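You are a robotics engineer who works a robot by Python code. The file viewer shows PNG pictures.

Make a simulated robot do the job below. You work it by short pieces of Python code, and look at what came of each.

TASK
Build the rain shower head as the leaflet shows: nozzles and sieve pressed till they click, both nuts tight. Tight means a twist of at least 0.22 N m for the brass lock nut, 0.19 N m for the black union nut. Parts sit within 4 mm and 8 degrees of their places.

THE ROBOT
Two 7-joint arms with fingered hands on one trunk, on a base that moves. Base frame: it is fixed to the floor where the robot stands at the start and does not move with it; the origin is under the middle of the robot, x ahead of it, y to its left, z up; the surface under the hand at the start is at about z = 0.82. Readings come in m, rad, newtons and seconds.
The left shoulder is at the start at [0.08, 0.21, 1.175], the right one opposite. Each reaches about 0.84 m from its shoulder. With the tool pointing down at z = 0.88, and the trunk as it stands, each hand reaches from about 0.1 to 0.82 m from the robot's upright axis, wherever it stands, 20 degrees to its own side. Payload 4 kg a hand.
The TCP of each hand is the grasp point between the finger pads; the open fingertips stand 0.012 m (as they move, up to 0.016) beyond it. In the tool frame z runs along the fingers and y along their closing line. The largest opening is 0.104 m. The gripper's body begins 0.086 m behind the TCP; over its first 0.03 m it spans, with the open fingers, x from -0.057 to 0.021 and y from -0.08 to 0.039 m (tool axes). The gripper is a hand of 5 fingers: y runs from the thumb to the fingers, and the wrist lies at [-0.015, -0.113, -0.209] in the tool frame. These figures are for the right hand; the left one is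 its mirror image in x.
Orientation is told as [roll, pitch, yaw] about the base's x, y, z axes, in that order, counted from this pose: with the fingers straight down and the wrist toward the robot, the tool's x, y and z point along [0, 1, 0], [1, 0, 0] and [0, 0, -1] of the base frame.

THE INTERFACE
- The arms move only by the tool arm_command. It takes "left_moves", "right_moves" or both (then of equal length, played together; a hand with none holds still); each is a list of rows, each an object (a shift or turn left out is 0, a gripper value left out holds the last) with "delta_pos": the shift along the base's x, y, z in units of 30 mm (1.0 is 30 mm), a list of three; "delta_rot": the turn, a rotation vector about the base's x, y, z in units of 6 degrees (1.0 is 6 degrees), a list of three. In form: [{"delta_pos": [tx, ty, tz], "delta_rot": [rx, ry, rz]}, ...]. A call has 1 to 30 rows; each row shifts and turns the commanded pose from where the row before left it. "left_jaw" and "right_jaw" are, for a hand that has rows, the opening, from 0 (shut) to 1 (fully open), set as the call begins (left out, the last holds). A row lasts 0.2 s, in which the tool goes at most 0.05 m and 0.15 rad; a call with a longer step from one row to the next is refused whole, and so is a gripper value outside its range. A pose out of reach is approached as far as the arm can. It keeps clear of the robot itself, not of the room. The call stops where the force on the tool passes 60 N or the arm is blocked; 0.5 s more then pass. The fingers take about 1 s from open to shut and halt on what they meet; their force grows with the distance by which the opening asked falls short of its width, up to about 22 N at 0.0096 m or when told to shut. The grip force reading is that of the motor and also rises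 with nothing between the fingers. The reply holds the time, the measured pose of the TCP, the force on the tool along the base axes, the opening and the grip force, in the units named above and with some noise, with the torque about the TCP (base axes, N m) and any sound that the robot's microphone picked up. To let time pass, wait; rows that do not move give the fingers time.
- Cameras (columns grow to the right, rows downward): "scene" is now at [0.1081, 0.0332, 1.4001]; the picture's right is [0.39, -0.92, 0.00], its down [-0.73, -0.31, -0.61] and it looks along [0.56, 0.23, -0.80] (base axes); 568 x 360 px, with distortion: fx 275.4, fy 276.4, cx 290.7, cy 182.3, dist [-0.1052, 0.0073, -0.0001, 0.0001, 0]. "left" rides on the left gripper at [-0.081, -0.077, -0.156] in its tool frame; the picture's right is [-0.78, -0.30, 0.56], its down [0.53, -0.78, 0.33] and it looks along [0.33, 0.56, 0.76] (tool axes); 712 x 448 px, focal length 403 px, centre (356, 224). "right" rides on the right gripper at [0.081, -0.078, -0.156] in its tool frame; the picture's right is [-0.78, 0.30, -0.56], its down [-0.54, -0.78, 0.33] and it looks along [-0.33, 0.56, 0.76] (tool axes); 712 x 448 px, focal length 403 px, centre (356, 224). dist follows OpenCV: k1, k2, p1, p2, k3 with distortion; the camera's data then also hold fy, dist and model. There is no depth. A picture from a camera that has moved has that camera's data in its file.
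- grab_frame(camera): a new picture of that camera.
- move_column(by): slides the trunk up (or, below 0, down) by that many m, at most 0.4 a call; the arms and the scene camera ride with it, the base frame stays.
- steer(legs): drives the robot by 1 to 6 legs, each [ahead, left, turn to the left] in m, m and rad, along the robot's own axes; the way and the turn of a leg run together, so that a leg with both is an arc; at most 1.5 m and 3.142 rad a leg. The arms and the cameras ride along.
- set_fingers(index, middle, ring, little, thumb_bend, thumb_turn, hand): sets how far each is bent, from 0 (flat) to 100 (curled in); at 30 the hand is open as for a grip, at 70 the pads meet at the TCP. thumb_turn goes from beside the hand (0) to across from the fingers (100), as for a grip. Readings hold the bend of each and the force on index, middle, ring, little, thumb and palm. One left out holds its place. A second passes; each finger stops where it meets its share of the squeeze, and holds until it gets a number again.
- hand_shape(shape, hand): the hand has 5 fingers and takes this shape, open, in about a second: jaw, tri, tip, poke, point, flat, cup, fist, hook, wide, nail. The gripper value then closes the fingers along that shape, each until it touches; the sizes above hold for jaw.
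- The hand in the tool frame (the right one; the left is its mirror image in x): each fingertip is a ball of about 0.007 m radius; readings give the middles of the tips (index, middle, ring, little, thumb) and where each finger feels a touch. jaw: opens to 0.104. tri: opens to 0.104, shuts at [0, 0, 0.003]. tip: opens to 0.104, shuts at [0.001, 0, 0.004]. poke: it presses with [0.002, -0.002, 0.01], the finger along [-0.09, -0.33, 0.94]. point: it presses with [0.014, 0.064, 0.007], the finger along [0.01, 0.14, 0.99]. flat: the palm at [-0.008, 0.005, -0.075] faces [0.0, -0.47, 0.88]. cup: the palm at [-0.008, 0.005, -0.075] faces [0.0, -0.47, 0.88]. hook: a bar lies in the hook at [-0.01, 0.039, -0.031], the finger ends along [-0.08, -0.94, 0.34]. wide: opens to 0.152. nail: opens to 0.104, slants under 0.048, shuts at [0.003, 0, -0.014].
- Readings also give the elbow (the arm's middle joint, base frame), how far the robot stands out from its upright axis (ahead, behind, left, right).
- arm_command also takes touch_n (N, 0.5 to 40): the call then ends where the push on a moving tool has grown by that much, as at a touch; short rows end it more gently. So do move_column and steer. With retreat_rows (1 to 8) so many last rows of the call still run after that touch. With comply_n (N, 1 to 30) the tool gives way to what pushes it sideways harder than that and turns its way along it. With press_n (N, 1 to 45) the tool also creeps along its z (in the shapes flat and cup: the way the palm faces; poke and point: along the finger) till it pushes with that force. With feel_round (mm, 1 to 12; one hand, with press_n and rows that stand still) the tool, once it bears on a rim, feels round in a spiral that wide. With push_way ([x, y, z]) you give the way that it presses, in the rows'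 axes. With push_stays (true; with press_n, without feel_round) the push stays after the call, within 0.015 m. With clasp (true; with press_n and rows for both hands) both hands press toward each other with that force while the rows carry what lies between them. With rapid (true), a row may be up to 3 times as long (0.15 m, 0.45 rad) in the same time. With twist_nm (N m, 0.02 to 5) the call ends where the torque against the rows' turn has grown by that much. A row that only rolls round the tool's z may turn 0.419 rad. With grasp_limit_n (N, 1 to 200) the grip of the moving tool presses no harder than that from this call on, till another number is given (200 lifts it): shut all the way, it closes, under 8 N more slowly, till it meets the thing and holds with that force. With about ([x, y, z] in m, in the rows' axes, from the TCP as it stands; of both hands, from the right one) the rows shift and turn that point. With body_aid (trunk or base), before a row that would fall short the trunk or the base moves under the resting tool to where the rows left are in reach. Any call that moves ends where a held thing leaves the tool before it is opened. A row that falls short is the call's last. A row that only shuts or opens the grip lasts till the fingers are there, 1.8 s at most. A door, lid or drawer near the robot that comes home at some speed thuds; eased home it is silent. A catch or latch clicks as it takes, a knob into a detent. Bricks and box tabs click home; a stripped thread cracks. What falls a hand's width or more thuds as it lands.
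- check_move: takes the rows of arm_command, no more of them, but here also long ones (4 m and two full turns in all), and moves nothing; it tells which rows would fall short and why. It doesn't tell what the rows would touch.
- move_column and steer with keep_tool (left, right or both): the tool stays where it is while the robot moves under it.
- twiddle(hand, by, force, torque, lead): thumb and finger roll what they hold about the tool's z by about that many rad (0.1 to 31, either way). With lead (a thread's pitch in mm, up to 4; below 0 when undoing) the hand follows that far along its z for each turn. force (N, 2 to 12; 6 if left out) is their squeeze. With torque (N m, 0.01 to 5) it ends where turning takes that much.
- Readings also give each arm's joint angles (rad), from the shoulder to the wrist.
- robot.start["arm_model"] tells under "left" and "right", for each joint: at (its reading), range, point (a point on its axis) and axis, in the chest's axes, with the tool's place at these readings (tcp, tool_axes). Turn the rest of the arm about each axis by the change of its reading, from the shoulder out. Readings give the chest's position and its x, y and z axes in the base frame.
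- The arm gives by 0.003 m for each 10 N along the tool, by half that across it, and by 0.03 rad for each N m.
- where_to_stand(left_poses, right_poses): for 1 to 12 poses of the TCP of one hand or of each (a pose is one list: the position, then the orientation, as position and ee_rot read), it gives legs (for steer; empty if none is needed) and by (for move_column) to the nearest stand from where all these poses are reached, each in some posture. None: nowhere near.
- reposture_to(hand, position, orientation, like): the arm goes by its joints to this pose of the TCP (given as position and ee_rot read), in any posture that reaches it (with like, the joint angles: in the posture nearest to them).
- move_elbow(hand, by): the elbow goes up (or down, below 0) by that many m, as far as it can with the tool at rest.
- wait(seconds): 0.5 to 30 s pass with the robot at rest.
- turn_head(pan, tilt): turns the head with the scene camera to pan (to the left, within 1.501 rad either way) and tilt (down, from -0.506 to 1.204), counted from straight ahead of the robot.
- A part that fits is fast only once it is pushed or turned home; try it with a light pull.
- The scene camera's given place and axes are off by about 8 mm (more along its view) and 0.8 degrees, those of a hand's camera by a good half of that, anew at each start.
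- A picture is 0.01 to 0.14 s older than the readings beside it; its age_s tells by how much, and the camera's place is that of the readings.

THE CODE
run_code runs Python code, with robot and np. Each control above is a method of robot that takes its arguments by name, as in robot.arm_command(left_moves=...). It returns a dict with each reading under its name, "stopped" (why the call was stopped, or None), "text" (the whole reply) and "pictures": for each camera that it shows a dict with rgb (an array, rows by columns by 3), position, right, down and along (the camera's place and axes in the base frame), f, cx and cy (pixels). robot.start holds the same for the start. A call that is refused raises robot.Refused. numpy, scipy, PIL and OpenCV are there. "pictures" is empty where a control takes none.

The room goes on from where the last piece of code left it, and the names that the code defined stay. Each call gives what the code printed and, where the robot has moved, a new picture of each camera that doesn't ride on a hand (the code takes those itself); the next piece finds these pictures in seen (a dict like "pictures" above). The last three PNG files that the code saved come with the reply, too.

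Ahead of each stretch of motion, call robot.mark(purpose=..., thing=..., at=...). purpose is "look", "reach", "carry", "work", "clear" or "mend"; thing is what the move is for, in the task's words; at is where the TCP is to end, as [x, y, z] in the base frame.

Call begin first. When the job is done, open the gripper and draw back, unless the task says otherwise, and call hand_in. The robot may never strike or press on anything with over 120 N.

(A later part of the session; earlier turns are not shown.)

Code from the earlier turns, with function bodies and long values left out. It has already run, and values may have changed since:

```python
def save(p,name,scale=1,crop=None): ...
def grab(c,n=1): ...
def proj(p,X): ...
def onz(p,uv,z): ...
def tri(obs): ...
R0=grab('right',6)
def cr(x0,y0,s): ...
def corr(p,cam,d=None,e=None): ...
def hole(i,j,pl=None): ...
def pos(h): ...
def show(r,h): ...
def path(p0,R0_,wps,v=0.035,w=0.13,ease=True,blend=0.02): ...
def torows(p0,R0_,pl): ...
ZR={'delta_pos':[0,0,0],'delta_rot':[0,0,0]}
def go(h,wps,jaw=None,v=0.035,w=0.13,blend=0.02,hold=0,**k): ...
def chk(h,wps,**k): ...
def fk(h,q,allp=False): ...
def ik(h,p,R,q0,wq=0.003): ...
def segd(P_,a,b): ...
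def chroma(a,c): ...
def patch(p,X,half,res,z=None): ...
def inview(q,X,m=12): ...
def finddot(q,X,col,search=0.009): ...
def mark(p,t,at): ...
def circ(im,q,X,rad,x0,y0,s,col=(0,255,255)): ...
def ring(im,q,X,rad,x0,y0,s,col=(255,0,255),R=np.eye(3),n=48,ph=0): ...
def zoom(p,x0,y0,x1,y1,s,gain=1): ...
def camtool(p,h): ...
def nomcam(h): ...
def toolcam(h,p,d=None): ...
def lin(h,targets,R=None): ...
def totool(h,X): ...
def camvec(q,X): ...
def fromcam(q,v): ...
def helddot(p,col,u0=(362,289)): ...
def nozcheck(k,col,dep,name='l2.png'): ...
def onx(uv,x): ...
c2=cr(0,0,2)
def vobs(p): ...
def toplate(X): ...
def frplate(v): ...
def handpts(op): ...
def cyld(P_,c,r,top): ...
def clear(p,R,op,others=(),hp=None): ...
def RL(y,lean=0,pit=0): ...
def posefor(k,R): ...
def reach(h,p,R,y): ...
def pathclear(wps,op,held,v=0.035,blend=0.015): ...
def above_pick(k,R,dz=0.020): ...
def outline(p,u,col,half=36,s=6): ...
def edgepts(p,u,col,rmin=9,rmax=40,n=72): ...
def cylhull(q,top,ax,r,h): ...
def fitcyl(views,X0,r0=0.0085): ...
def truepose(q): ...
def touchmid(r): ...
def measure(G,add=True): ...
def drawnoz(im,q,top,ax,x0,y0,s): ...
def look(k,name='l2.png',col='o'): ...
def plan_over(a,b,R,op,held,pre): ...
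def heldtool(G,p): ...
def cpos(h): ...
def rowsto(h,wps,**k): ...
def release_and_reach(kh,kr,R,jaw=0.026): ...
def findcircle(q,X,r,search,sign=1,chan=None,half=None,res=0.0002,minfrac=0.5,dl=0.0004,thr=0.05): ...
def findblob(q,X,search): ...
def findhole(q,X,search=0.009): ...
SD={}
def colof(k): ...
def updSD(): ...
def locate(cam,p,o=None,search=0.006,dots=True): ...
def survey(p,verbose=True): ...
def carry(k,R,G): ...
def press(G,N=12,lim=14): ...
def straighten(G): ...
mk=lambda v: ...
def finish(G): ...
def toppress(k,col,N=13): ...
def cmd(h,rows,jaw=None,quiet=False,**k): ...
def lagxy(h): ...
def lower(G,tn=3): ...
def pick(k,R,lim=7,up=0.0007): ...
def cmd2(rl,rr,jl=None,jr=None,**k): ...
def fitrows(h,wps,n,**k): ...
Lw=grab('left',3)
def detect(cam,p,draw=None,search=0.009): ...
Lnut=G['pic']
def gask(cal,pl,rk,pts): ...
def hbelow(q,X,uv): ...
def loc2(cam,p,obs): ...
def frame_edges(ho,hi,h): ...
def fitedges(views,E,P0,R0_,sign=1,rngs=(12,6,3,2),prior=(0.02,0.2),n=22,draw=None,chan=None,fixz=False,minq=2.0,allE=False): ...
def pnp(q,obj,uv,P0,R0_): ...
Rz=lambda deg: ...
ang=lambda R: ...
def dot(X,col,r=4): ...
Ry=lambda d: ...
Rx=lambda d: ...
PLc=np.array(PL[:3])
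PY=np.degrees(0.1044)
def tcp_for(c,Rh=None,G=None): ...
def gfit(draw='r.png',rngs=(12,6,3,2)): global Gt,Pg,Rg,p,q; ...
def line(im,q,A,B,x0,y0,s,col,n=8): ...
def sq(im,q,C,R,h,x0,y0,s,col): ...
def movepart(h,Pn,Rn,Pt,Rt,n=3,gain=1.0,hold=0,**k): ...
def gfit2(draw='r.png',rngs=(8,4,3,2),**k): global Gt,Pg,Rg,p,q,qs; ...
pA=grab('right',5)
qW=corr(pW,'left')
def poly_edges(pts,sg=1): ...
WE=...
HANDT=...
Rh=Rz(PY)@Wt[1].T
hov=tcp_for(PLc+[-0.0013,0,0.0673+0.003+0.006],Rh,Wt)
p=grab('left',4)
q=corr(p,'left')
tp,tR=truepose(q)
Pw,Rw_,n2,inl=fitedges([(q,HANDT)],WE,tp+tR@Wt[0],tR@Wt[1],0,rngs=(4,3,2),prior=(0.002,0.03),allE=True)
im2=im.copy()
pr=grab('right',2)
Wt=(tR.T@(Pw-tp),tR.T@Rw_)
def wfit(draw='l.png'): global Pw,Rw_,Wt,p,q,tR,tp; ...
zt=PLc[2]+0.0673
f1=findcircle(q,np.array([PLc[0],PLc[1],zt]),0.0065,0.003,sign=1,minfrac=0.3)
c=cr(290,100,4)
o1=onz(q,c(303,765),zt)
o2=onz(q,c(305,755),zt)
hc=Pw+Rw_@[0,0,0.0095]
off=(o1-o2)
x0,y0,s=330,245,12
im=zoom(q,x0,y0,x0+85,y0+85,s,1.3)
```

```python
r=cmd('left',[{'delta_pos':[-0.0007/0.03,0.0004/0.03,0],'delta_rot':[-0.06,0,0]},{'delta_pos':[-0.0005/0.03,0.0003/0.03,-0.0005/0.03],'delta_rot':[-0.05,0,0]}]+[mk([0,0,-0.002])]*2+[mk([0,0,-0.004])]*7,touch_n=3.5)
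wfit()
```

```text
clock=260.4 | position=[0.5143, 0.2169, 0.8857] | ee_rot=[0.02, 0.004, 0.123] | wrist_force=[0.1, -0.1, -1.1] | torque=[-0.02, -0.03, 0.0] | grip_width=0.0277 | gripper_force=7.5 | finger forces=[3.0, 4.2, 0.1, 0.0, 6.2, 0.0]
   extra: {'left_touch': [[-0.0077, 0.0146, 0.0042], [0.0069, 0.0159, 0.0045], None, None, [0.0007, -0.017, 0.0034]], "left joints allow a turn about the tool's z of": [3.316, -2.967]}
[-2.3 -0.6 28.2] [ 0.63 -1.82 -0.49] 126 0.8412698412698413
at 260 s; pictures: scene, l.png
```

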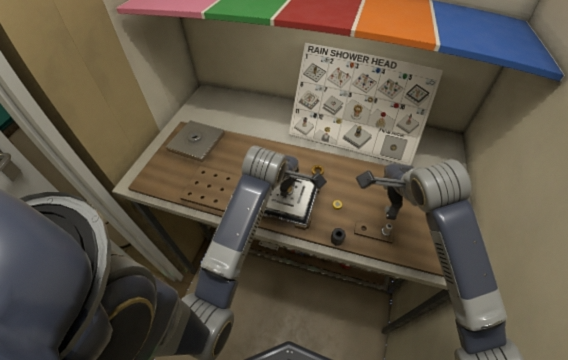

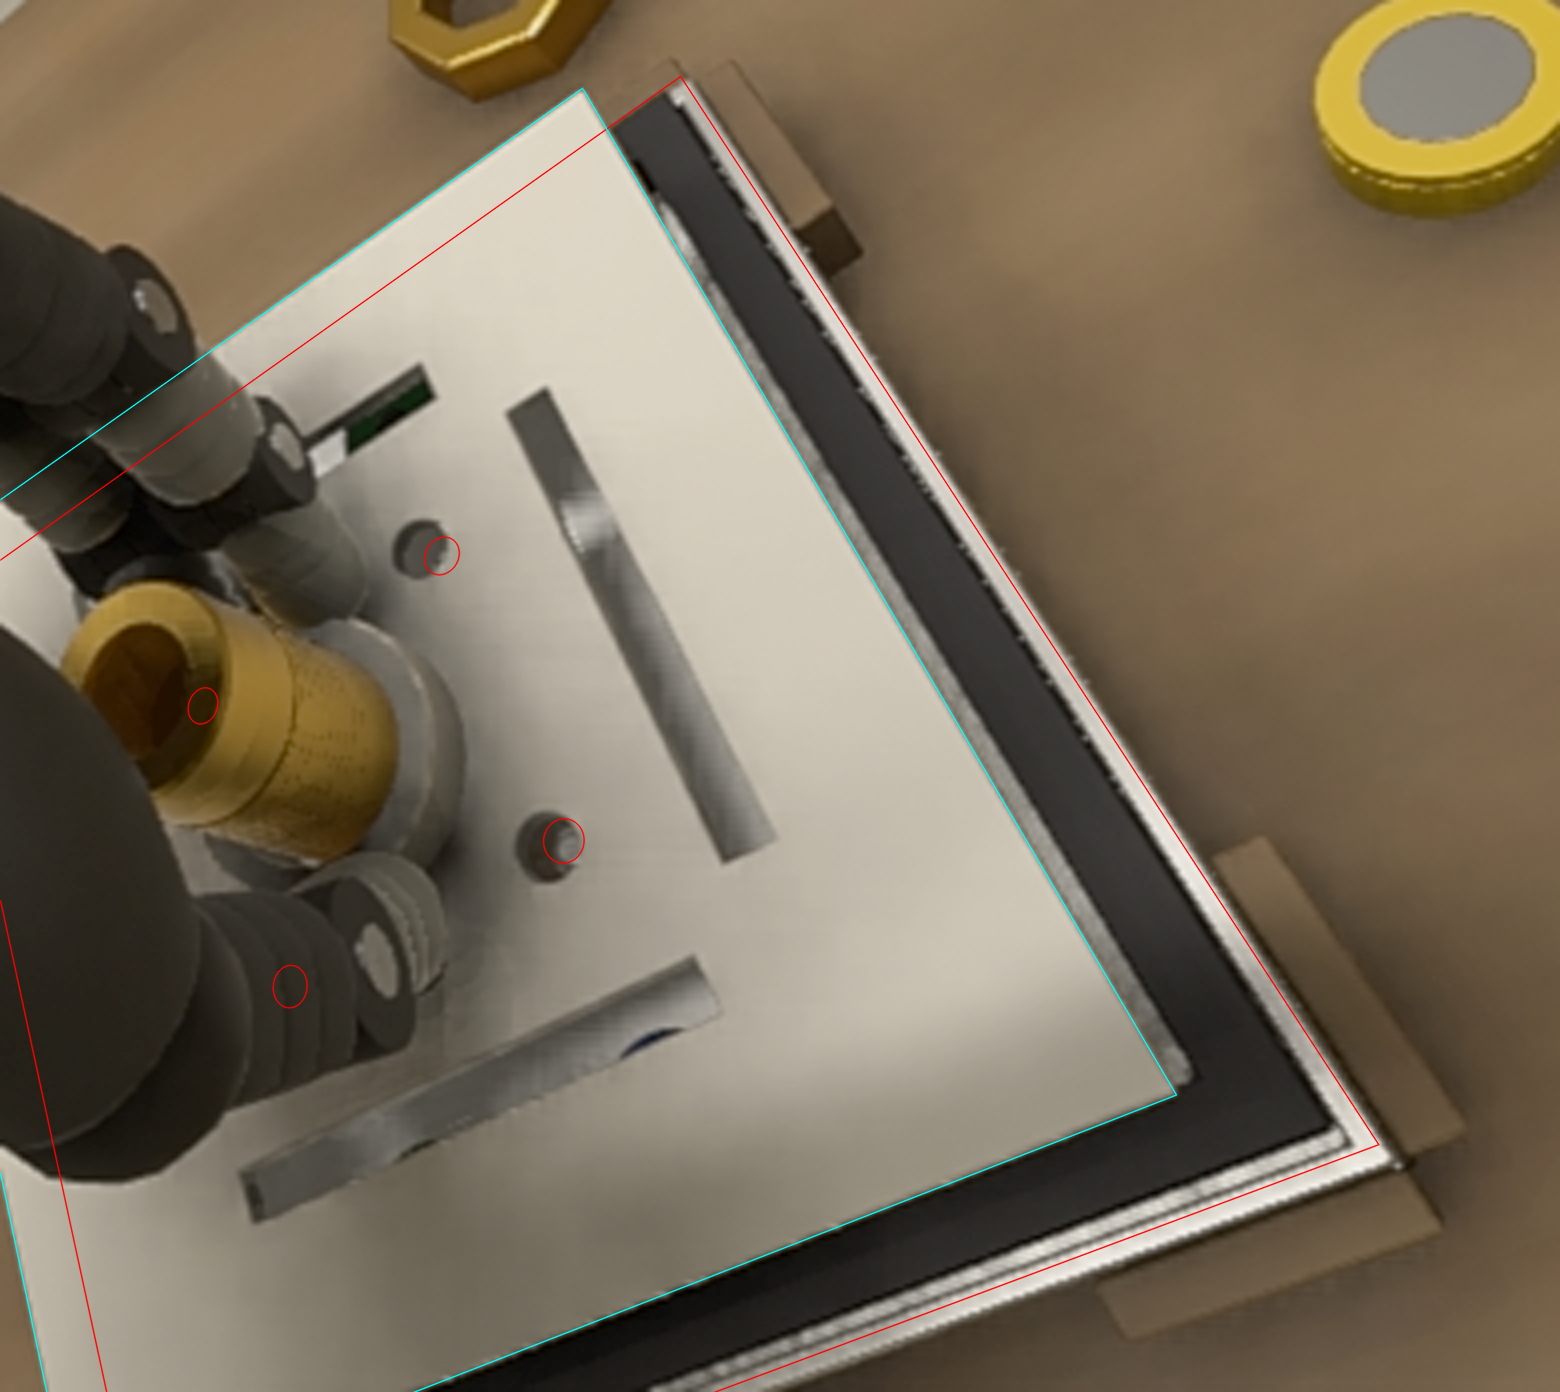

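```python
r=cmd('left',[{'delta_pos':[0.0004/0.03,0.0002/0.03,-0.002/0.03],'delta_rot':[-0.03,0.08,0.02]}]*2+[mk([0,0,-0.002])]*8,touch_n=3.5)
wfit()
```

```text
clock=262.6 | position=[0.5149, 0.2176, 0.8742] | ee_rot=[0.007, 0.027, 0.122] | wrist_force=[0.0, -0.3, 0.7] | torque=[0.02, 0.02, -0.02] | grip_width=0.0276 | gripper_force=8.5 | finger forces=[3.1, 4.3, 0.1, 0.0, 6.9, 0.1]
   STOP: stopped in row 9 (left hand): the force on the tool changed by as much as was asked; the commanded pose now lies on the row's line, as far along as the tool got
   extra: {'left_touch': [[-0.007, 0.0142, 0.0043], [0.0073, 0.015, 0.0041], None, None, [0.0007, -0.0173, 0.003]], "left joints allow a turn about the tool's z of": [3.316, -2.967], 'stopped in row 9 (left hand)': "the force on the tool changed by as much as was asked; the commanded pose now lies on the row's line, as far along as the tool got"}
[-1.1  0.7 16.7] [-0.19  1.03 -0.38] 118 0.8050847457627118
at 263 s; pictures: scene, l.png
```

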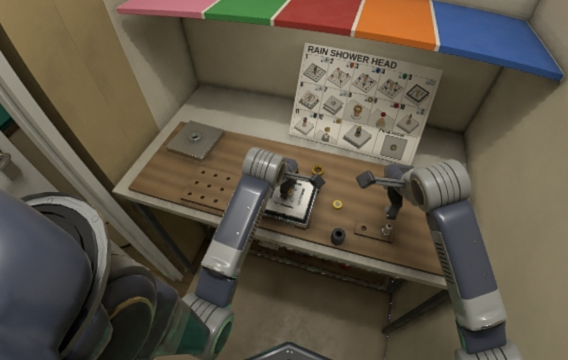

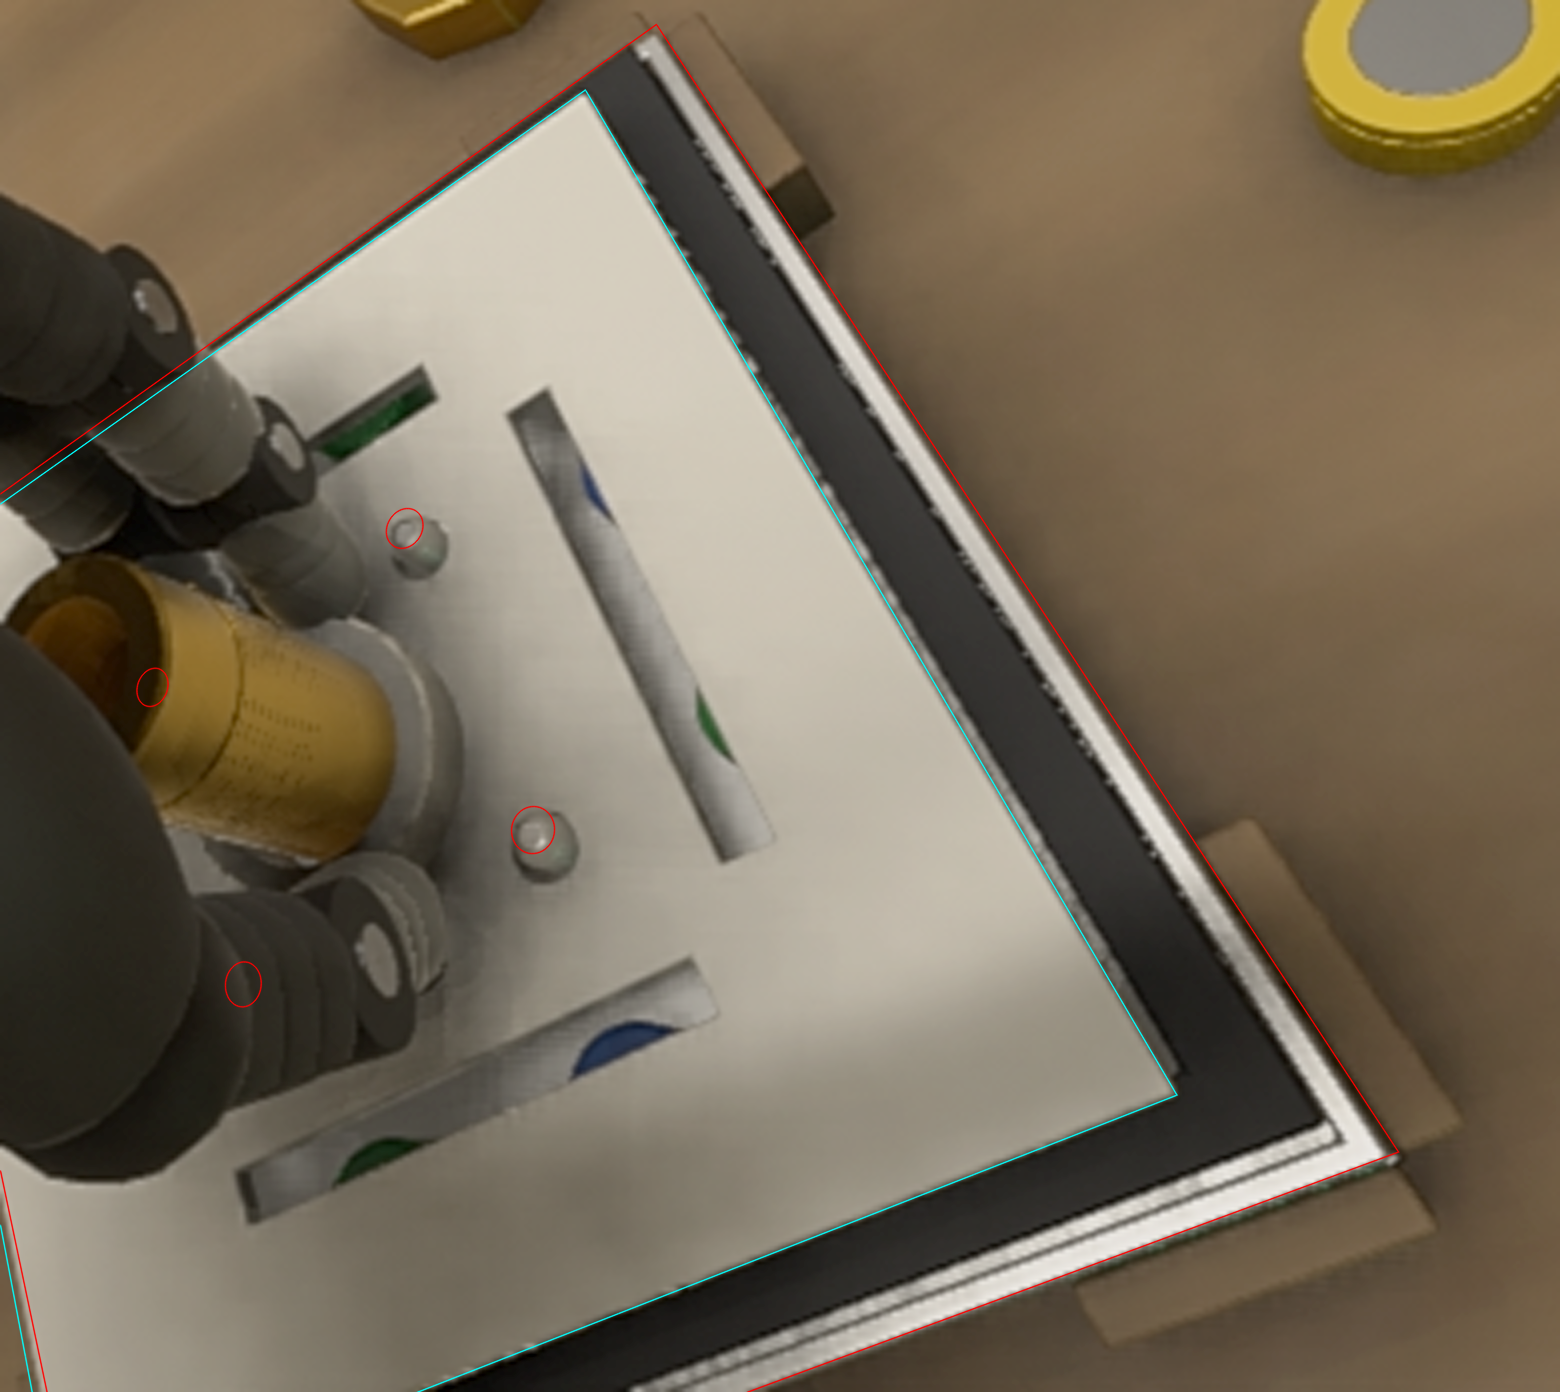

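```python
mark('clear','white plate',pos('left')+[0,0,0.07])
r=cmd('left',[ZR]*2+[mk([0,0,z]) for z in (0.004,0.012,0.02,0.02,0.012)],jaw=0.052)
p=grab('left',4); q=corr(p,'left'); q['hand']='left'; qR=corr(grab('right',3),'right')
Pw,Rw_,n2,inl=fitedges([(q,HANDT),(qR,None)],WE,frplate([0,0,0.015]),Rz(PY),0,rngs=(5,3,2),prior=(0.003,0.03),allE=True,draw='l.png')
print(np.round(toplate(Pw)*1e3,1),ang(Rz(-PY)@Rw_),n2,inl)
save(zoom(qR,0,0,220,215,5,1.5),'r.png')
# cover
qs=corr(grab('scene',6),'scene'); qLw=corr(Lw,'left')
save(zoom(qs,155,110,235,170,14,1.2),'s.png')
```

```text
clock=265.4 | position=[0.5149, 0.2168, 0.9423] | ee_rot=[0.007, 0.027, 0.122] | wrist_force=[0.3, -0.8, 0.0] | torque=[0.0, 0.01, -0.03] | grip_width=0.0534 | gripper_force=0.1 | finger forces=[0.0, 0.0, 0.0, 0.0, 0.0, 0.1]
   extra: {"left joints allow a turn about the tool's z of": [3.491, -3.142]}
[-0.5 -0.2 16.8] [1.92 0.34 0.08] 253 0.6521739130434783
at 265 s; pictures: scene, l.png, r.png, s.png
```

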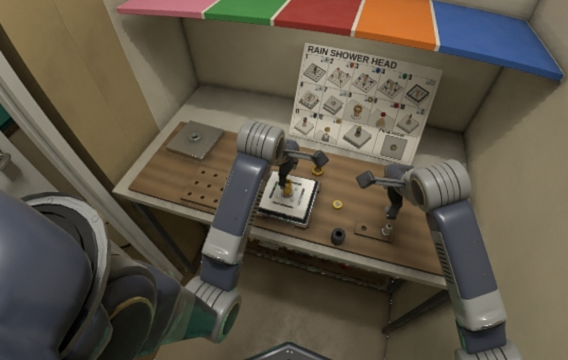

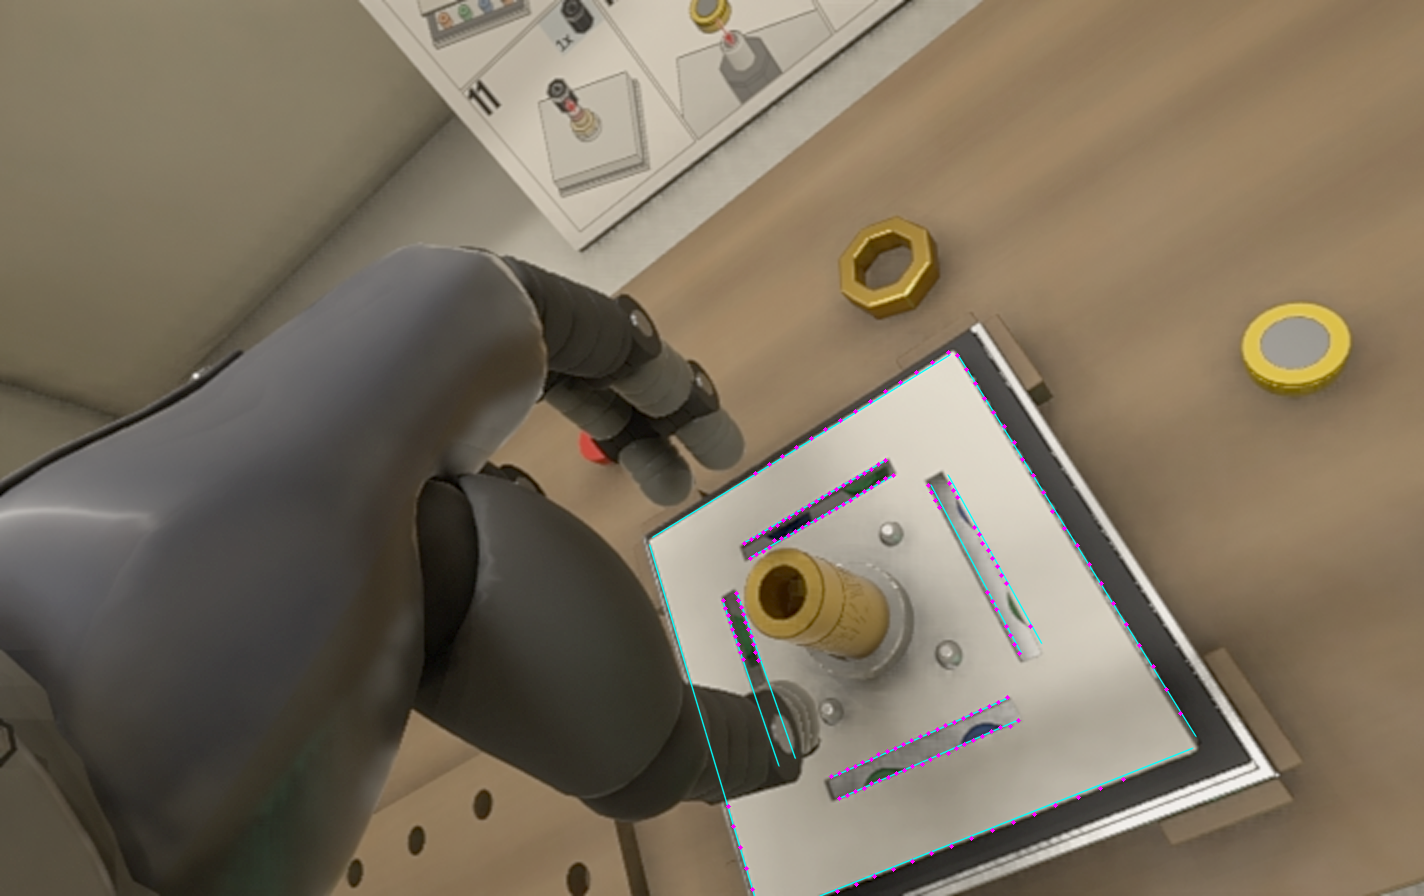

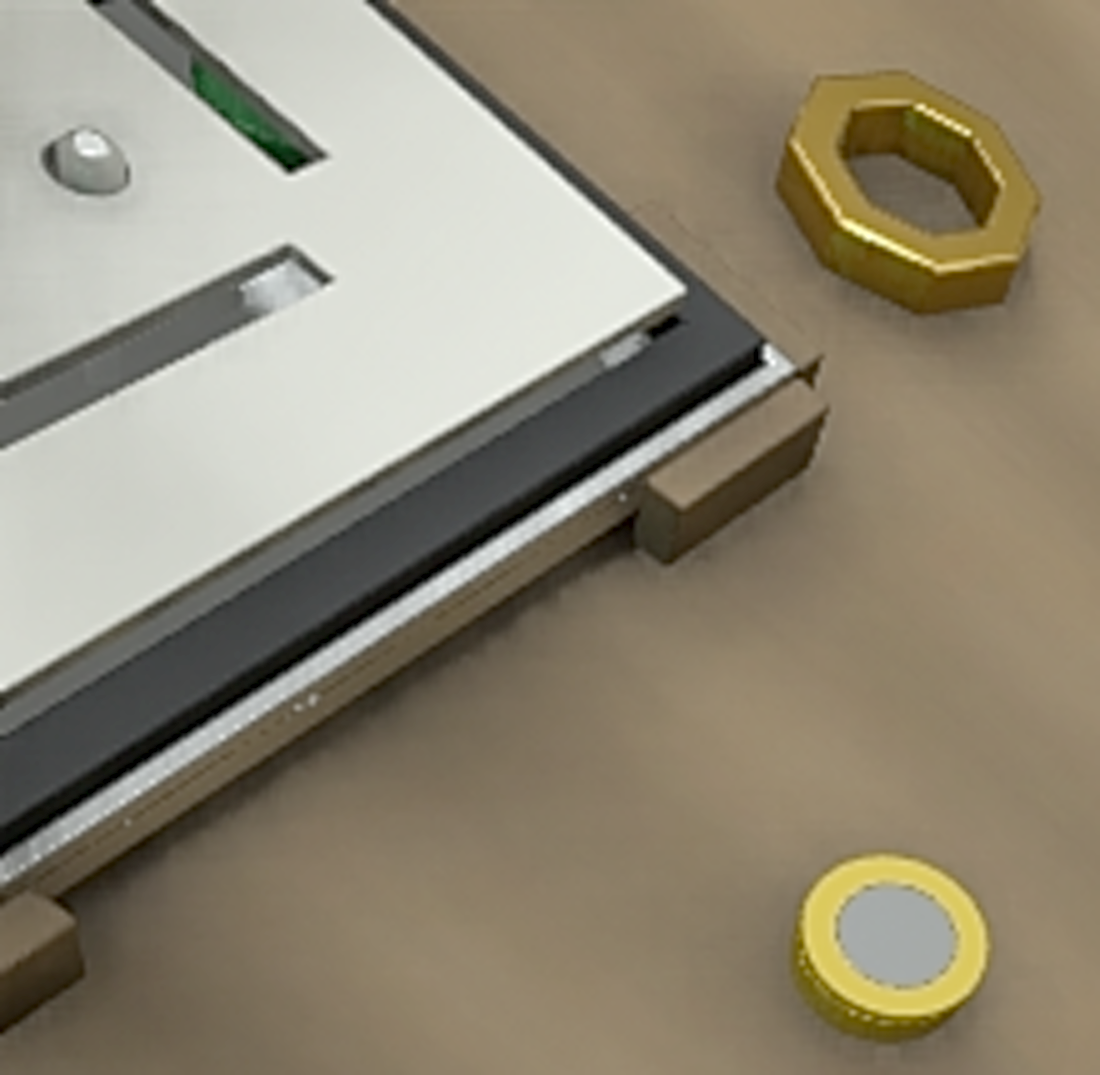

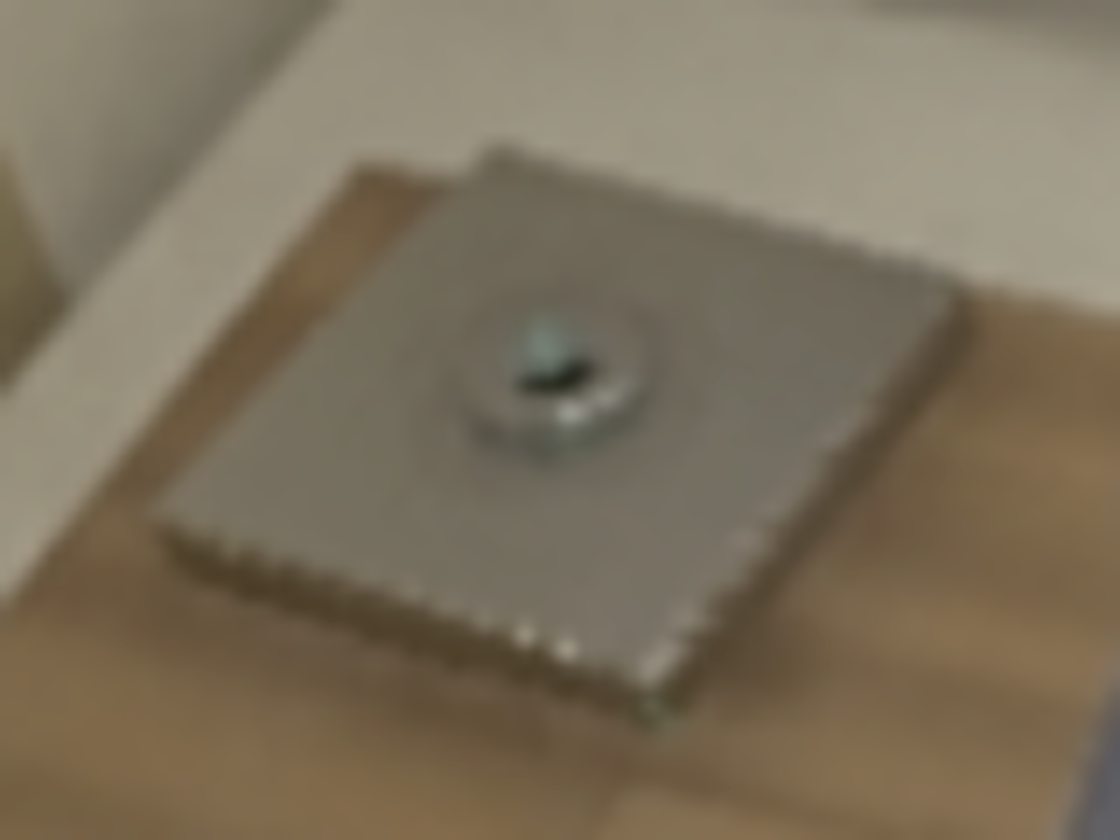

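```python
ims=[]
for (qq,X) in [(q,frplate([.068,-.068,.01])),(qR,frplate([.068,-.068,.01])),(q,frplate([-.068,-.068,.01])),(q,frplate([.068,.068,.01]))]:
    u=proj(qq,X); x0,y0=int(u[0])-30,int(u[1])-30; print(x0,y0); ims.append(zoom(qq,x0,y0,x0+60,y0+60,12,1.5))
save(np.vstack([np.hstack(ims[:2]),np.hstack(ims[2:])]),'l.png')
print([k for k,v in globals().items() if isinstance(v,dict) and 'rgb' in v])
```

```text
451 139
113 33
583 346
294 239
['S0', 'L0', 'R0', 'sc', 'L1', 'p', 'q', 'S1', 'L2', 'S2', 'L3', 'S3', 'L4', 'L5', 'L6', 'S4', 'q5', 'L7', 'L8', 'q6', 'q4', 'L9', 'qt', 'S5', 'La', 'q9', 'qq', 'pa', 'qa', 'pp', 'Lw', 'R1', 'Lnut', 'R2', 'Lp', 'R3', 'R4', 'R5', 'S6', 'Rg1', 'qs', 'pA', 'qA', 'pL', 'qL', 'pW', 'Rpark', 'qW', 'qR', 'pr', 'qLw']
at 265 s; pictures: l.png
```

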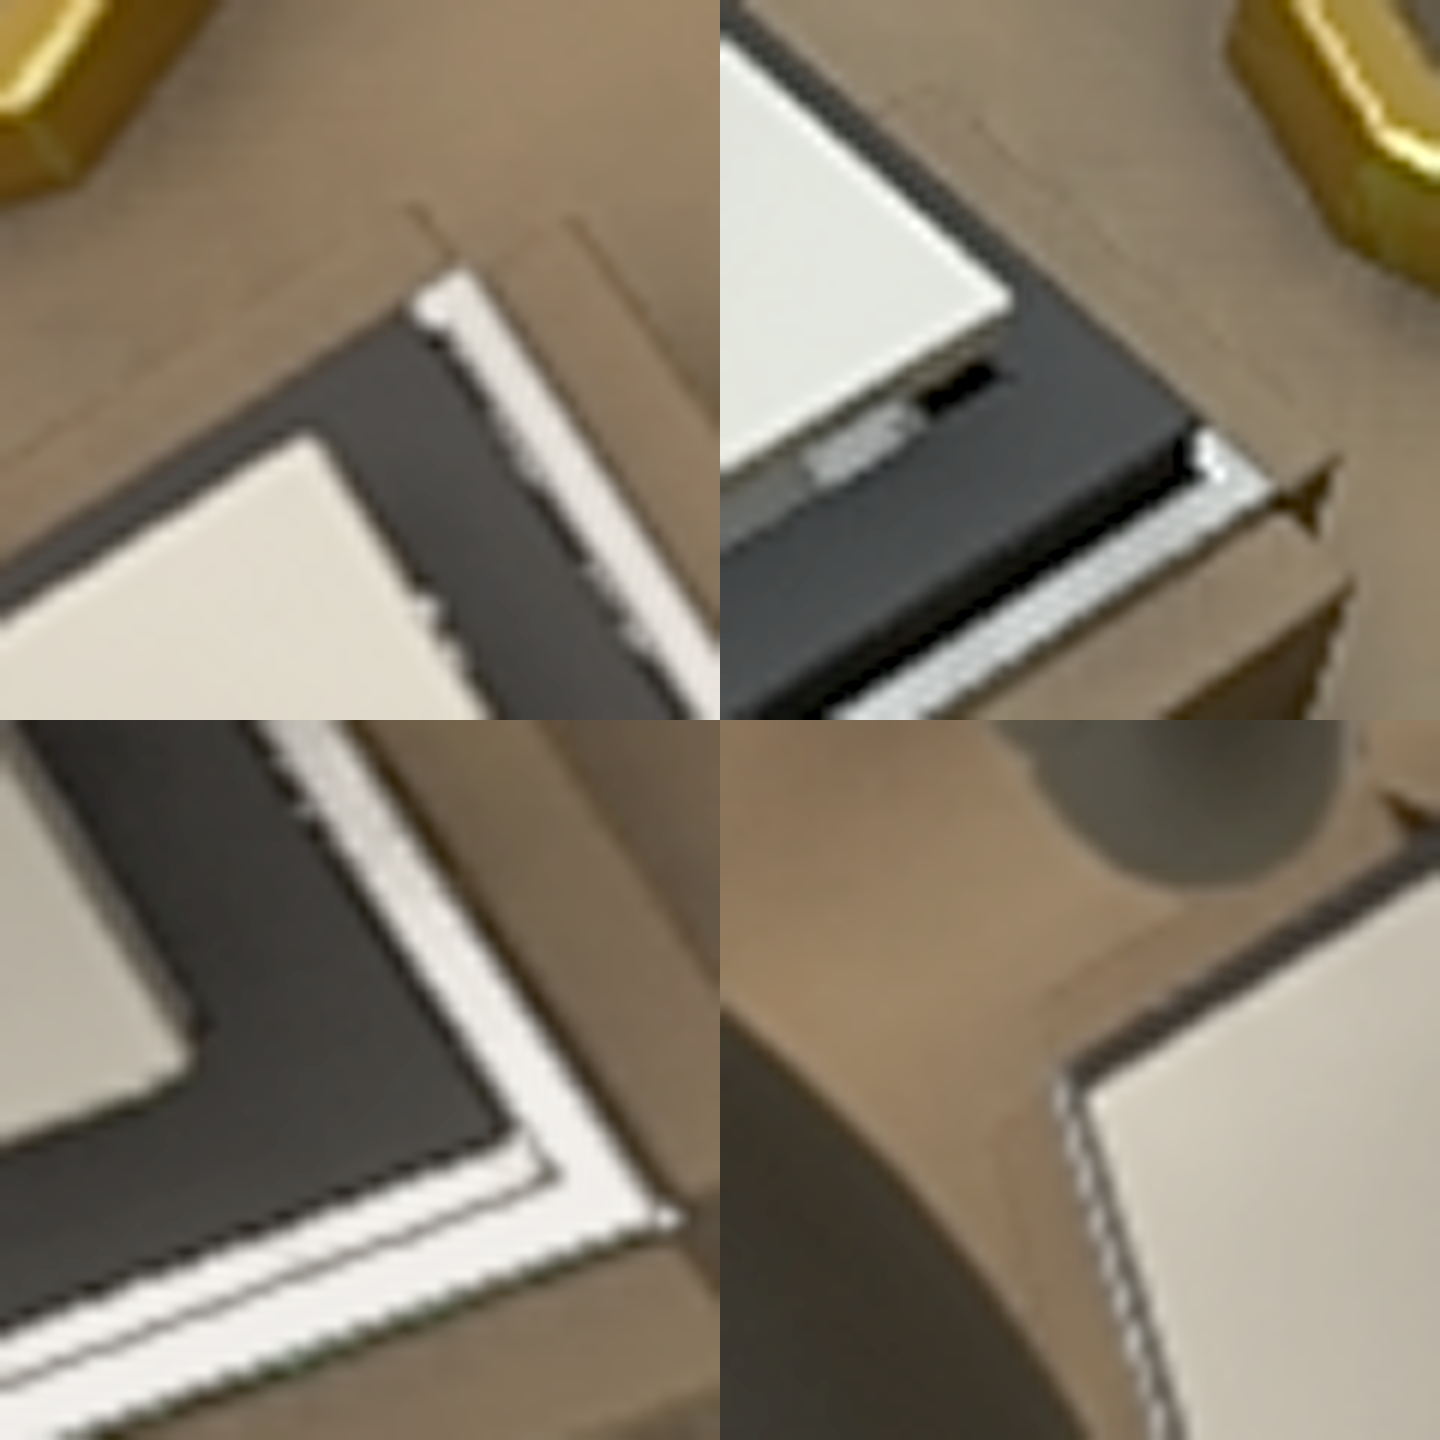

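```python
a=cr(451,139,12); b=cr(113,33,12); c=cr(583,346,12); d=cr(294,239,12)
for nm,u,v in[('white',(309,430),(1018-720,298)),('gasket',(405,308),(1192-720,422)),('rim',(466,266),(1278-720,488))]:
    X,e=tri([(q,a(*u)),(qR,b(*v))]); print(nm,np.round(toplate(X)*1e3,1),e)
for z in (0.014,0.016,0.018):
    print(z,[np.round(toplate(onz(q,uv,PLc[2]+z))*1e3,1) for uv in (a(309,430),c(203,1065-720),d(1085-720,1097-720))])
print('rim',[np.round(toplate(onz(q,uv,PLc[2]+0.003))*1e3,1) for uv in (a(466,266),c(655,1218-720),d(1055-720,1075-720))])
print('gasket',[np.round(toplate(onz(q,uv,PLc[2]+0.008))*1e3,1) for uv in (a(405,308),c(517,1132-720),d(1068-720,1075-720))])
# leaflet views of steps 6,7,8
for nm in ['R0','R1','R2','R3','R4','R5','L0','Lnut']:
    g=globals()[nm]; print(nm,np.round(g['position'],3))
ims=[zoom(pA,500,0,712,150,5,1.3)]
save(zoom(corr(Lnut,'left'),0,0,712,448,2,1.3),'l.png')
```

```text
white [ 65.7 -63.8  13. ] [array([-0.2, -0.6]), array([-0.6,  0.3])]
gasket [ 73.4 -71.1   5. ] [array([-0. , -0.1]), array([-0.1,  0.1])]
rim [ 76.6 -75.    0.6] [array([-0.2, -0.7]), array([-0.6,  0.3])]
0.014 [array([ 64.7, -63.8,  14. ]), array([-65.2, -63.4,  14. ]), array([65.6, 66.4, 14. ])]
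0.016 [array([ 63.5, -63.9,  16. ]), array([-65.3, -63.5,  16. ]), array([64.4, 65.2, 16. ])]
0.018 [array([ 62.3, -64. ,  18. ]), array([-65.3, -63.6,  18. ]), array([63.3, 64. , 18. ])]
rim [array([ 74.6, -74.9,   3. ]), array([-75.5, -74.3,   3. ]), array([74.8, 74.8,  3. ])]
gasket [array([ 71.4, -71.1,   8. ]), array([-71.1, -71.8,   8. ]), array([71.3, 70.8,  8. ])]
R0 [0.514 0.099 1.244]
R1 [ 0.478 -0.053  1.14 ]
R2 [ 0.498 -0.046  1.021]
R3 [ 0.496 -0.049  0.981]
R4 [ 0.496 -0.049  0.979]
R5 [ 0.496 -0.048  1.001]
L0 [0.272 0.252 1.216]
Lnut [0.604 0.062 0.989]
at 265 s; pictures: l.png
```

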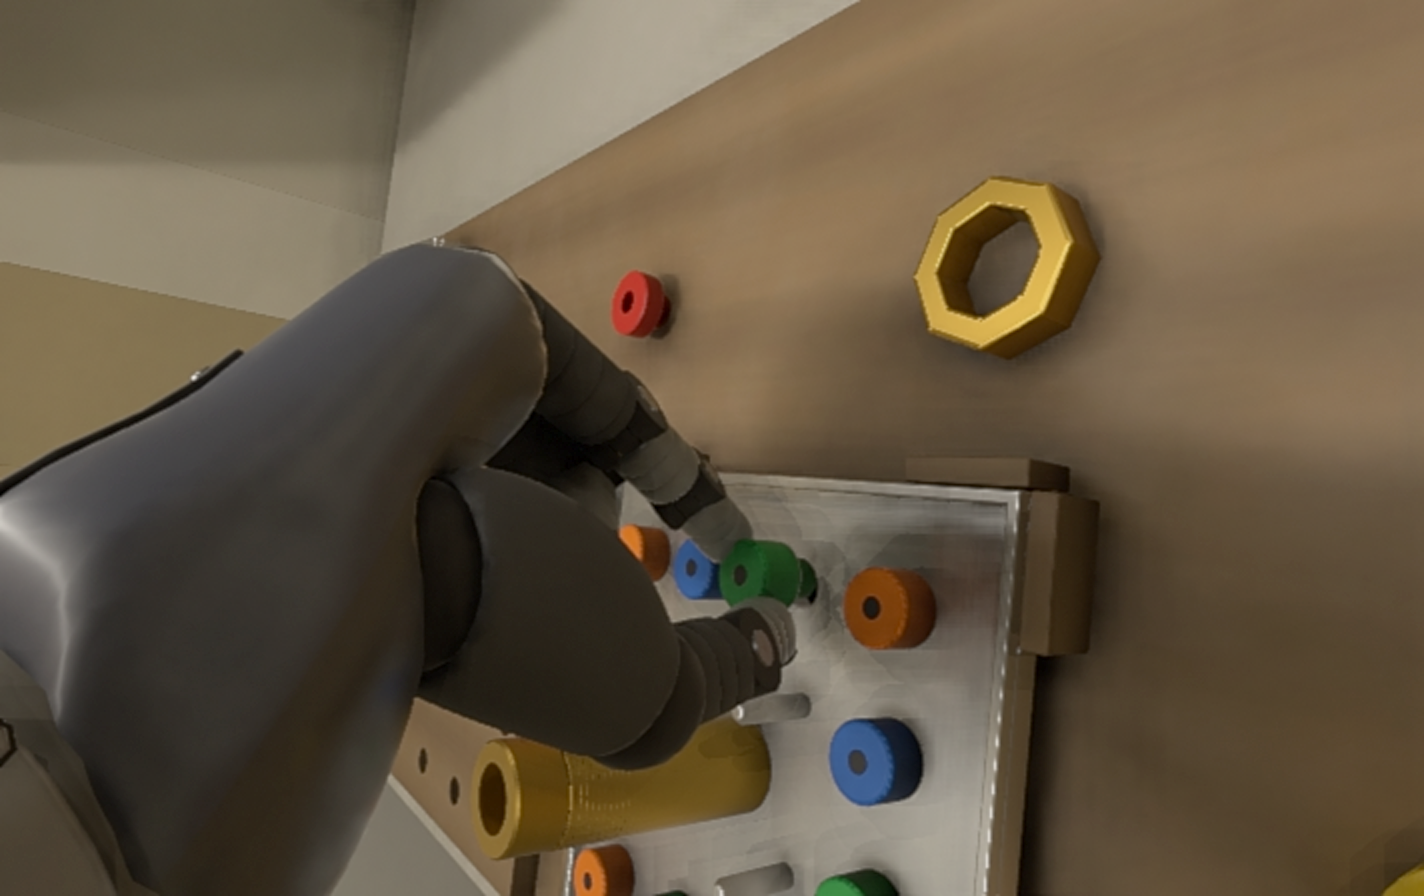

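```python
x0,y0,s=260,0,5; save(zoom(qW,x0,y0,520,210,s,1.5),'l.png')
cs=cr(155,110,14)
obs={'NRtop':[(qW,c2(981,181)),(qLw,c2(745,414)),(qs,cs(655,680))],'NRbot':[(qW,c2(1002,223)),(qLw,c2(793,423)),(qs,cs(662,722))],'FLtop':[(qW,c2(547,159)),(qLw,c2(581,57)),(qs,cs(490,145))],'hub':[(qW,c2(699,150)),(qLw,c2(618,189))]}
C={}
for k,o in obs.items():
    C[k],e=tri(o); print(k,np.round(C[k],4),e)
```

```text
NRtop [0.5403 0.5224 0.8503] [array([1.6, 0.9]), array([-2.2, -2.4]), array([0.1, 0.3])]
NRbot [0.5399 0.5235 0.8325] [array([-1.7, -0.9]), array([-4.4, -1.5]), array([0.6, 1. ])]
FLtop [0.679  0.6679 0.8513] [array([-0.6,  0.6]), array([-1. , -0.7]), array([0.3, 0.3])]
hub [0.6093 0.5951 0.8616] [array([0.5, 0.5]), array([-0.5, -0.5])]
at 265 s; pictures: l.png
```

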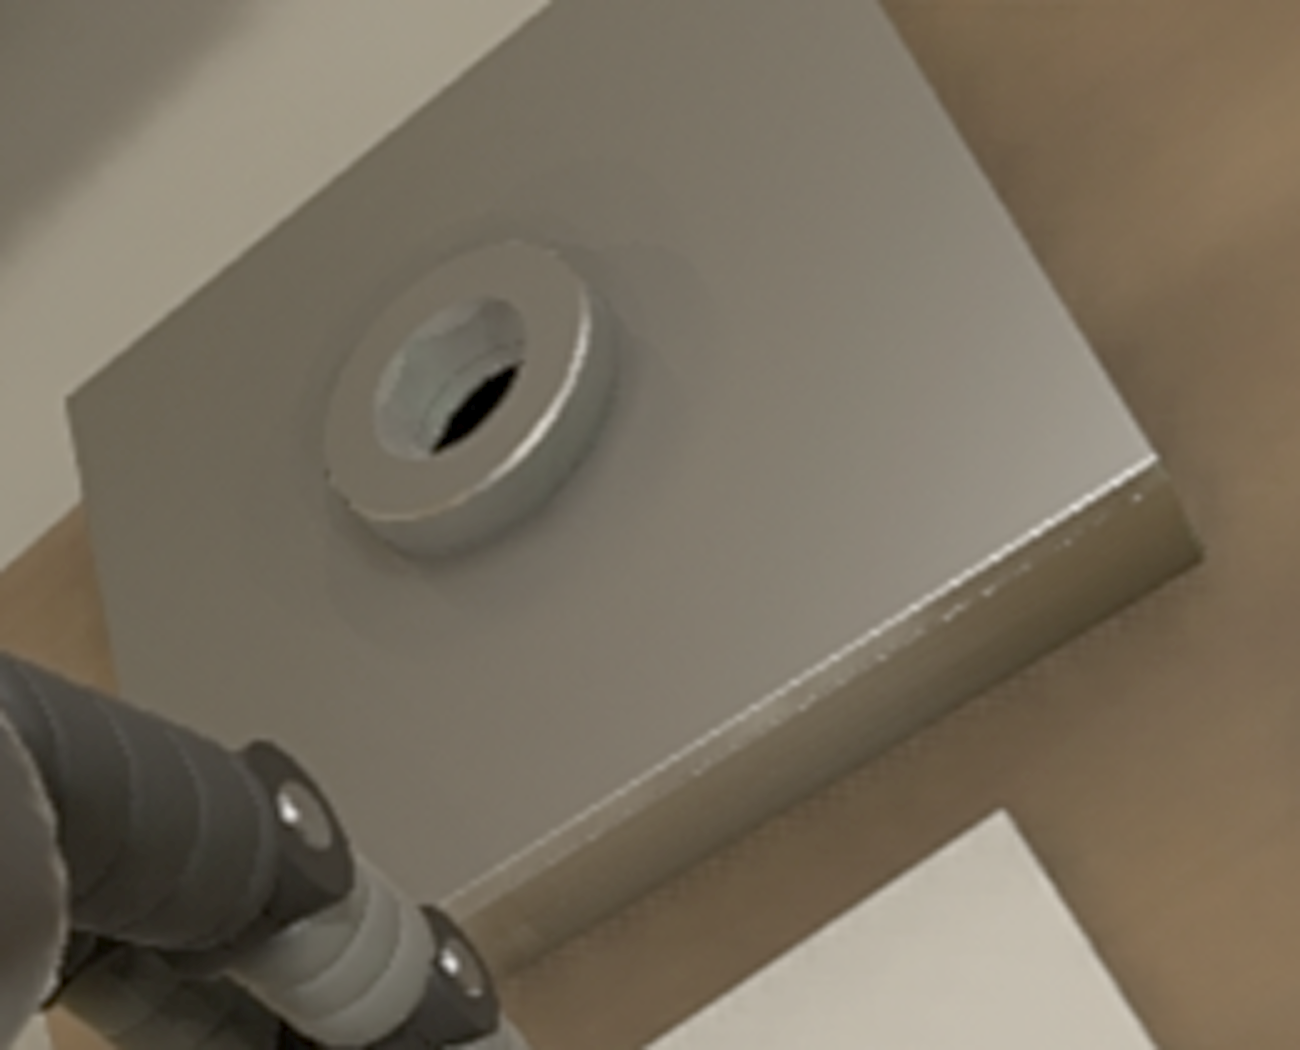

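```python
print({k:np.round(v*1e3,1) for k,v in SD.items()})
qn,n,e=locate('left',Lnut); print(n,e)
x0,y0,s=395,265,11; im=zoom(qn,x0,y0,x0+130,y0+145,s,1.4)
for k in [(0,0),(1,0),(0,1),(3,0),(2,0),(3,3),(2,3),(3,2),(0,3),(1,3)]:
    try: H_=hole(*k)
    except Exception: continue
    for z,col in[(0,(0,255,0)),(0.011,(255,255,0))]: ring(im,qn,H_+[0,0,z],0.0085,x0,y0,s,col)
line(im,qn,frplate([.02,-.02,0]),frplate([.02,-.02,0.02]),x0,y0,s,(255,0,255))
save(im,'l.png')
save(zoom(R0,0,0,712,448,2,1.2),'r.png')
```

```text
{(3, 0): array([ 1.1,  0.9, 11.1]), (0, 0): array([ 0.5,  0.2, 11. ]), (3, 3): array([ 0.6, -0.2, 11.4]), (0, 3): array([ 0.7, -0.4, 11.4]), (1, 0): array([-0.5,  1. , 11.3]), (3, 1): array([ 0.8, -0.1, 10.5]), (2, 3): array([ 1.3, -0.2, 11. ]), (0, 2): array([ 1. ,  0.3, 10.7]), (1, 3): array([ 1.3,  0.1, 10.9]), (0, 1): array([ 0.8,  0.2, 10.5]), (2, 0): array([ 1.4, -0.8, 10.5]), (3, 2): array([ 0.7, -0.5, 10.4])}
3 [ 0.0012 -0.0011 -0.0005 -0.     -0.0002  0.0001]
at 265 s; pictures: l.png, r.png
```

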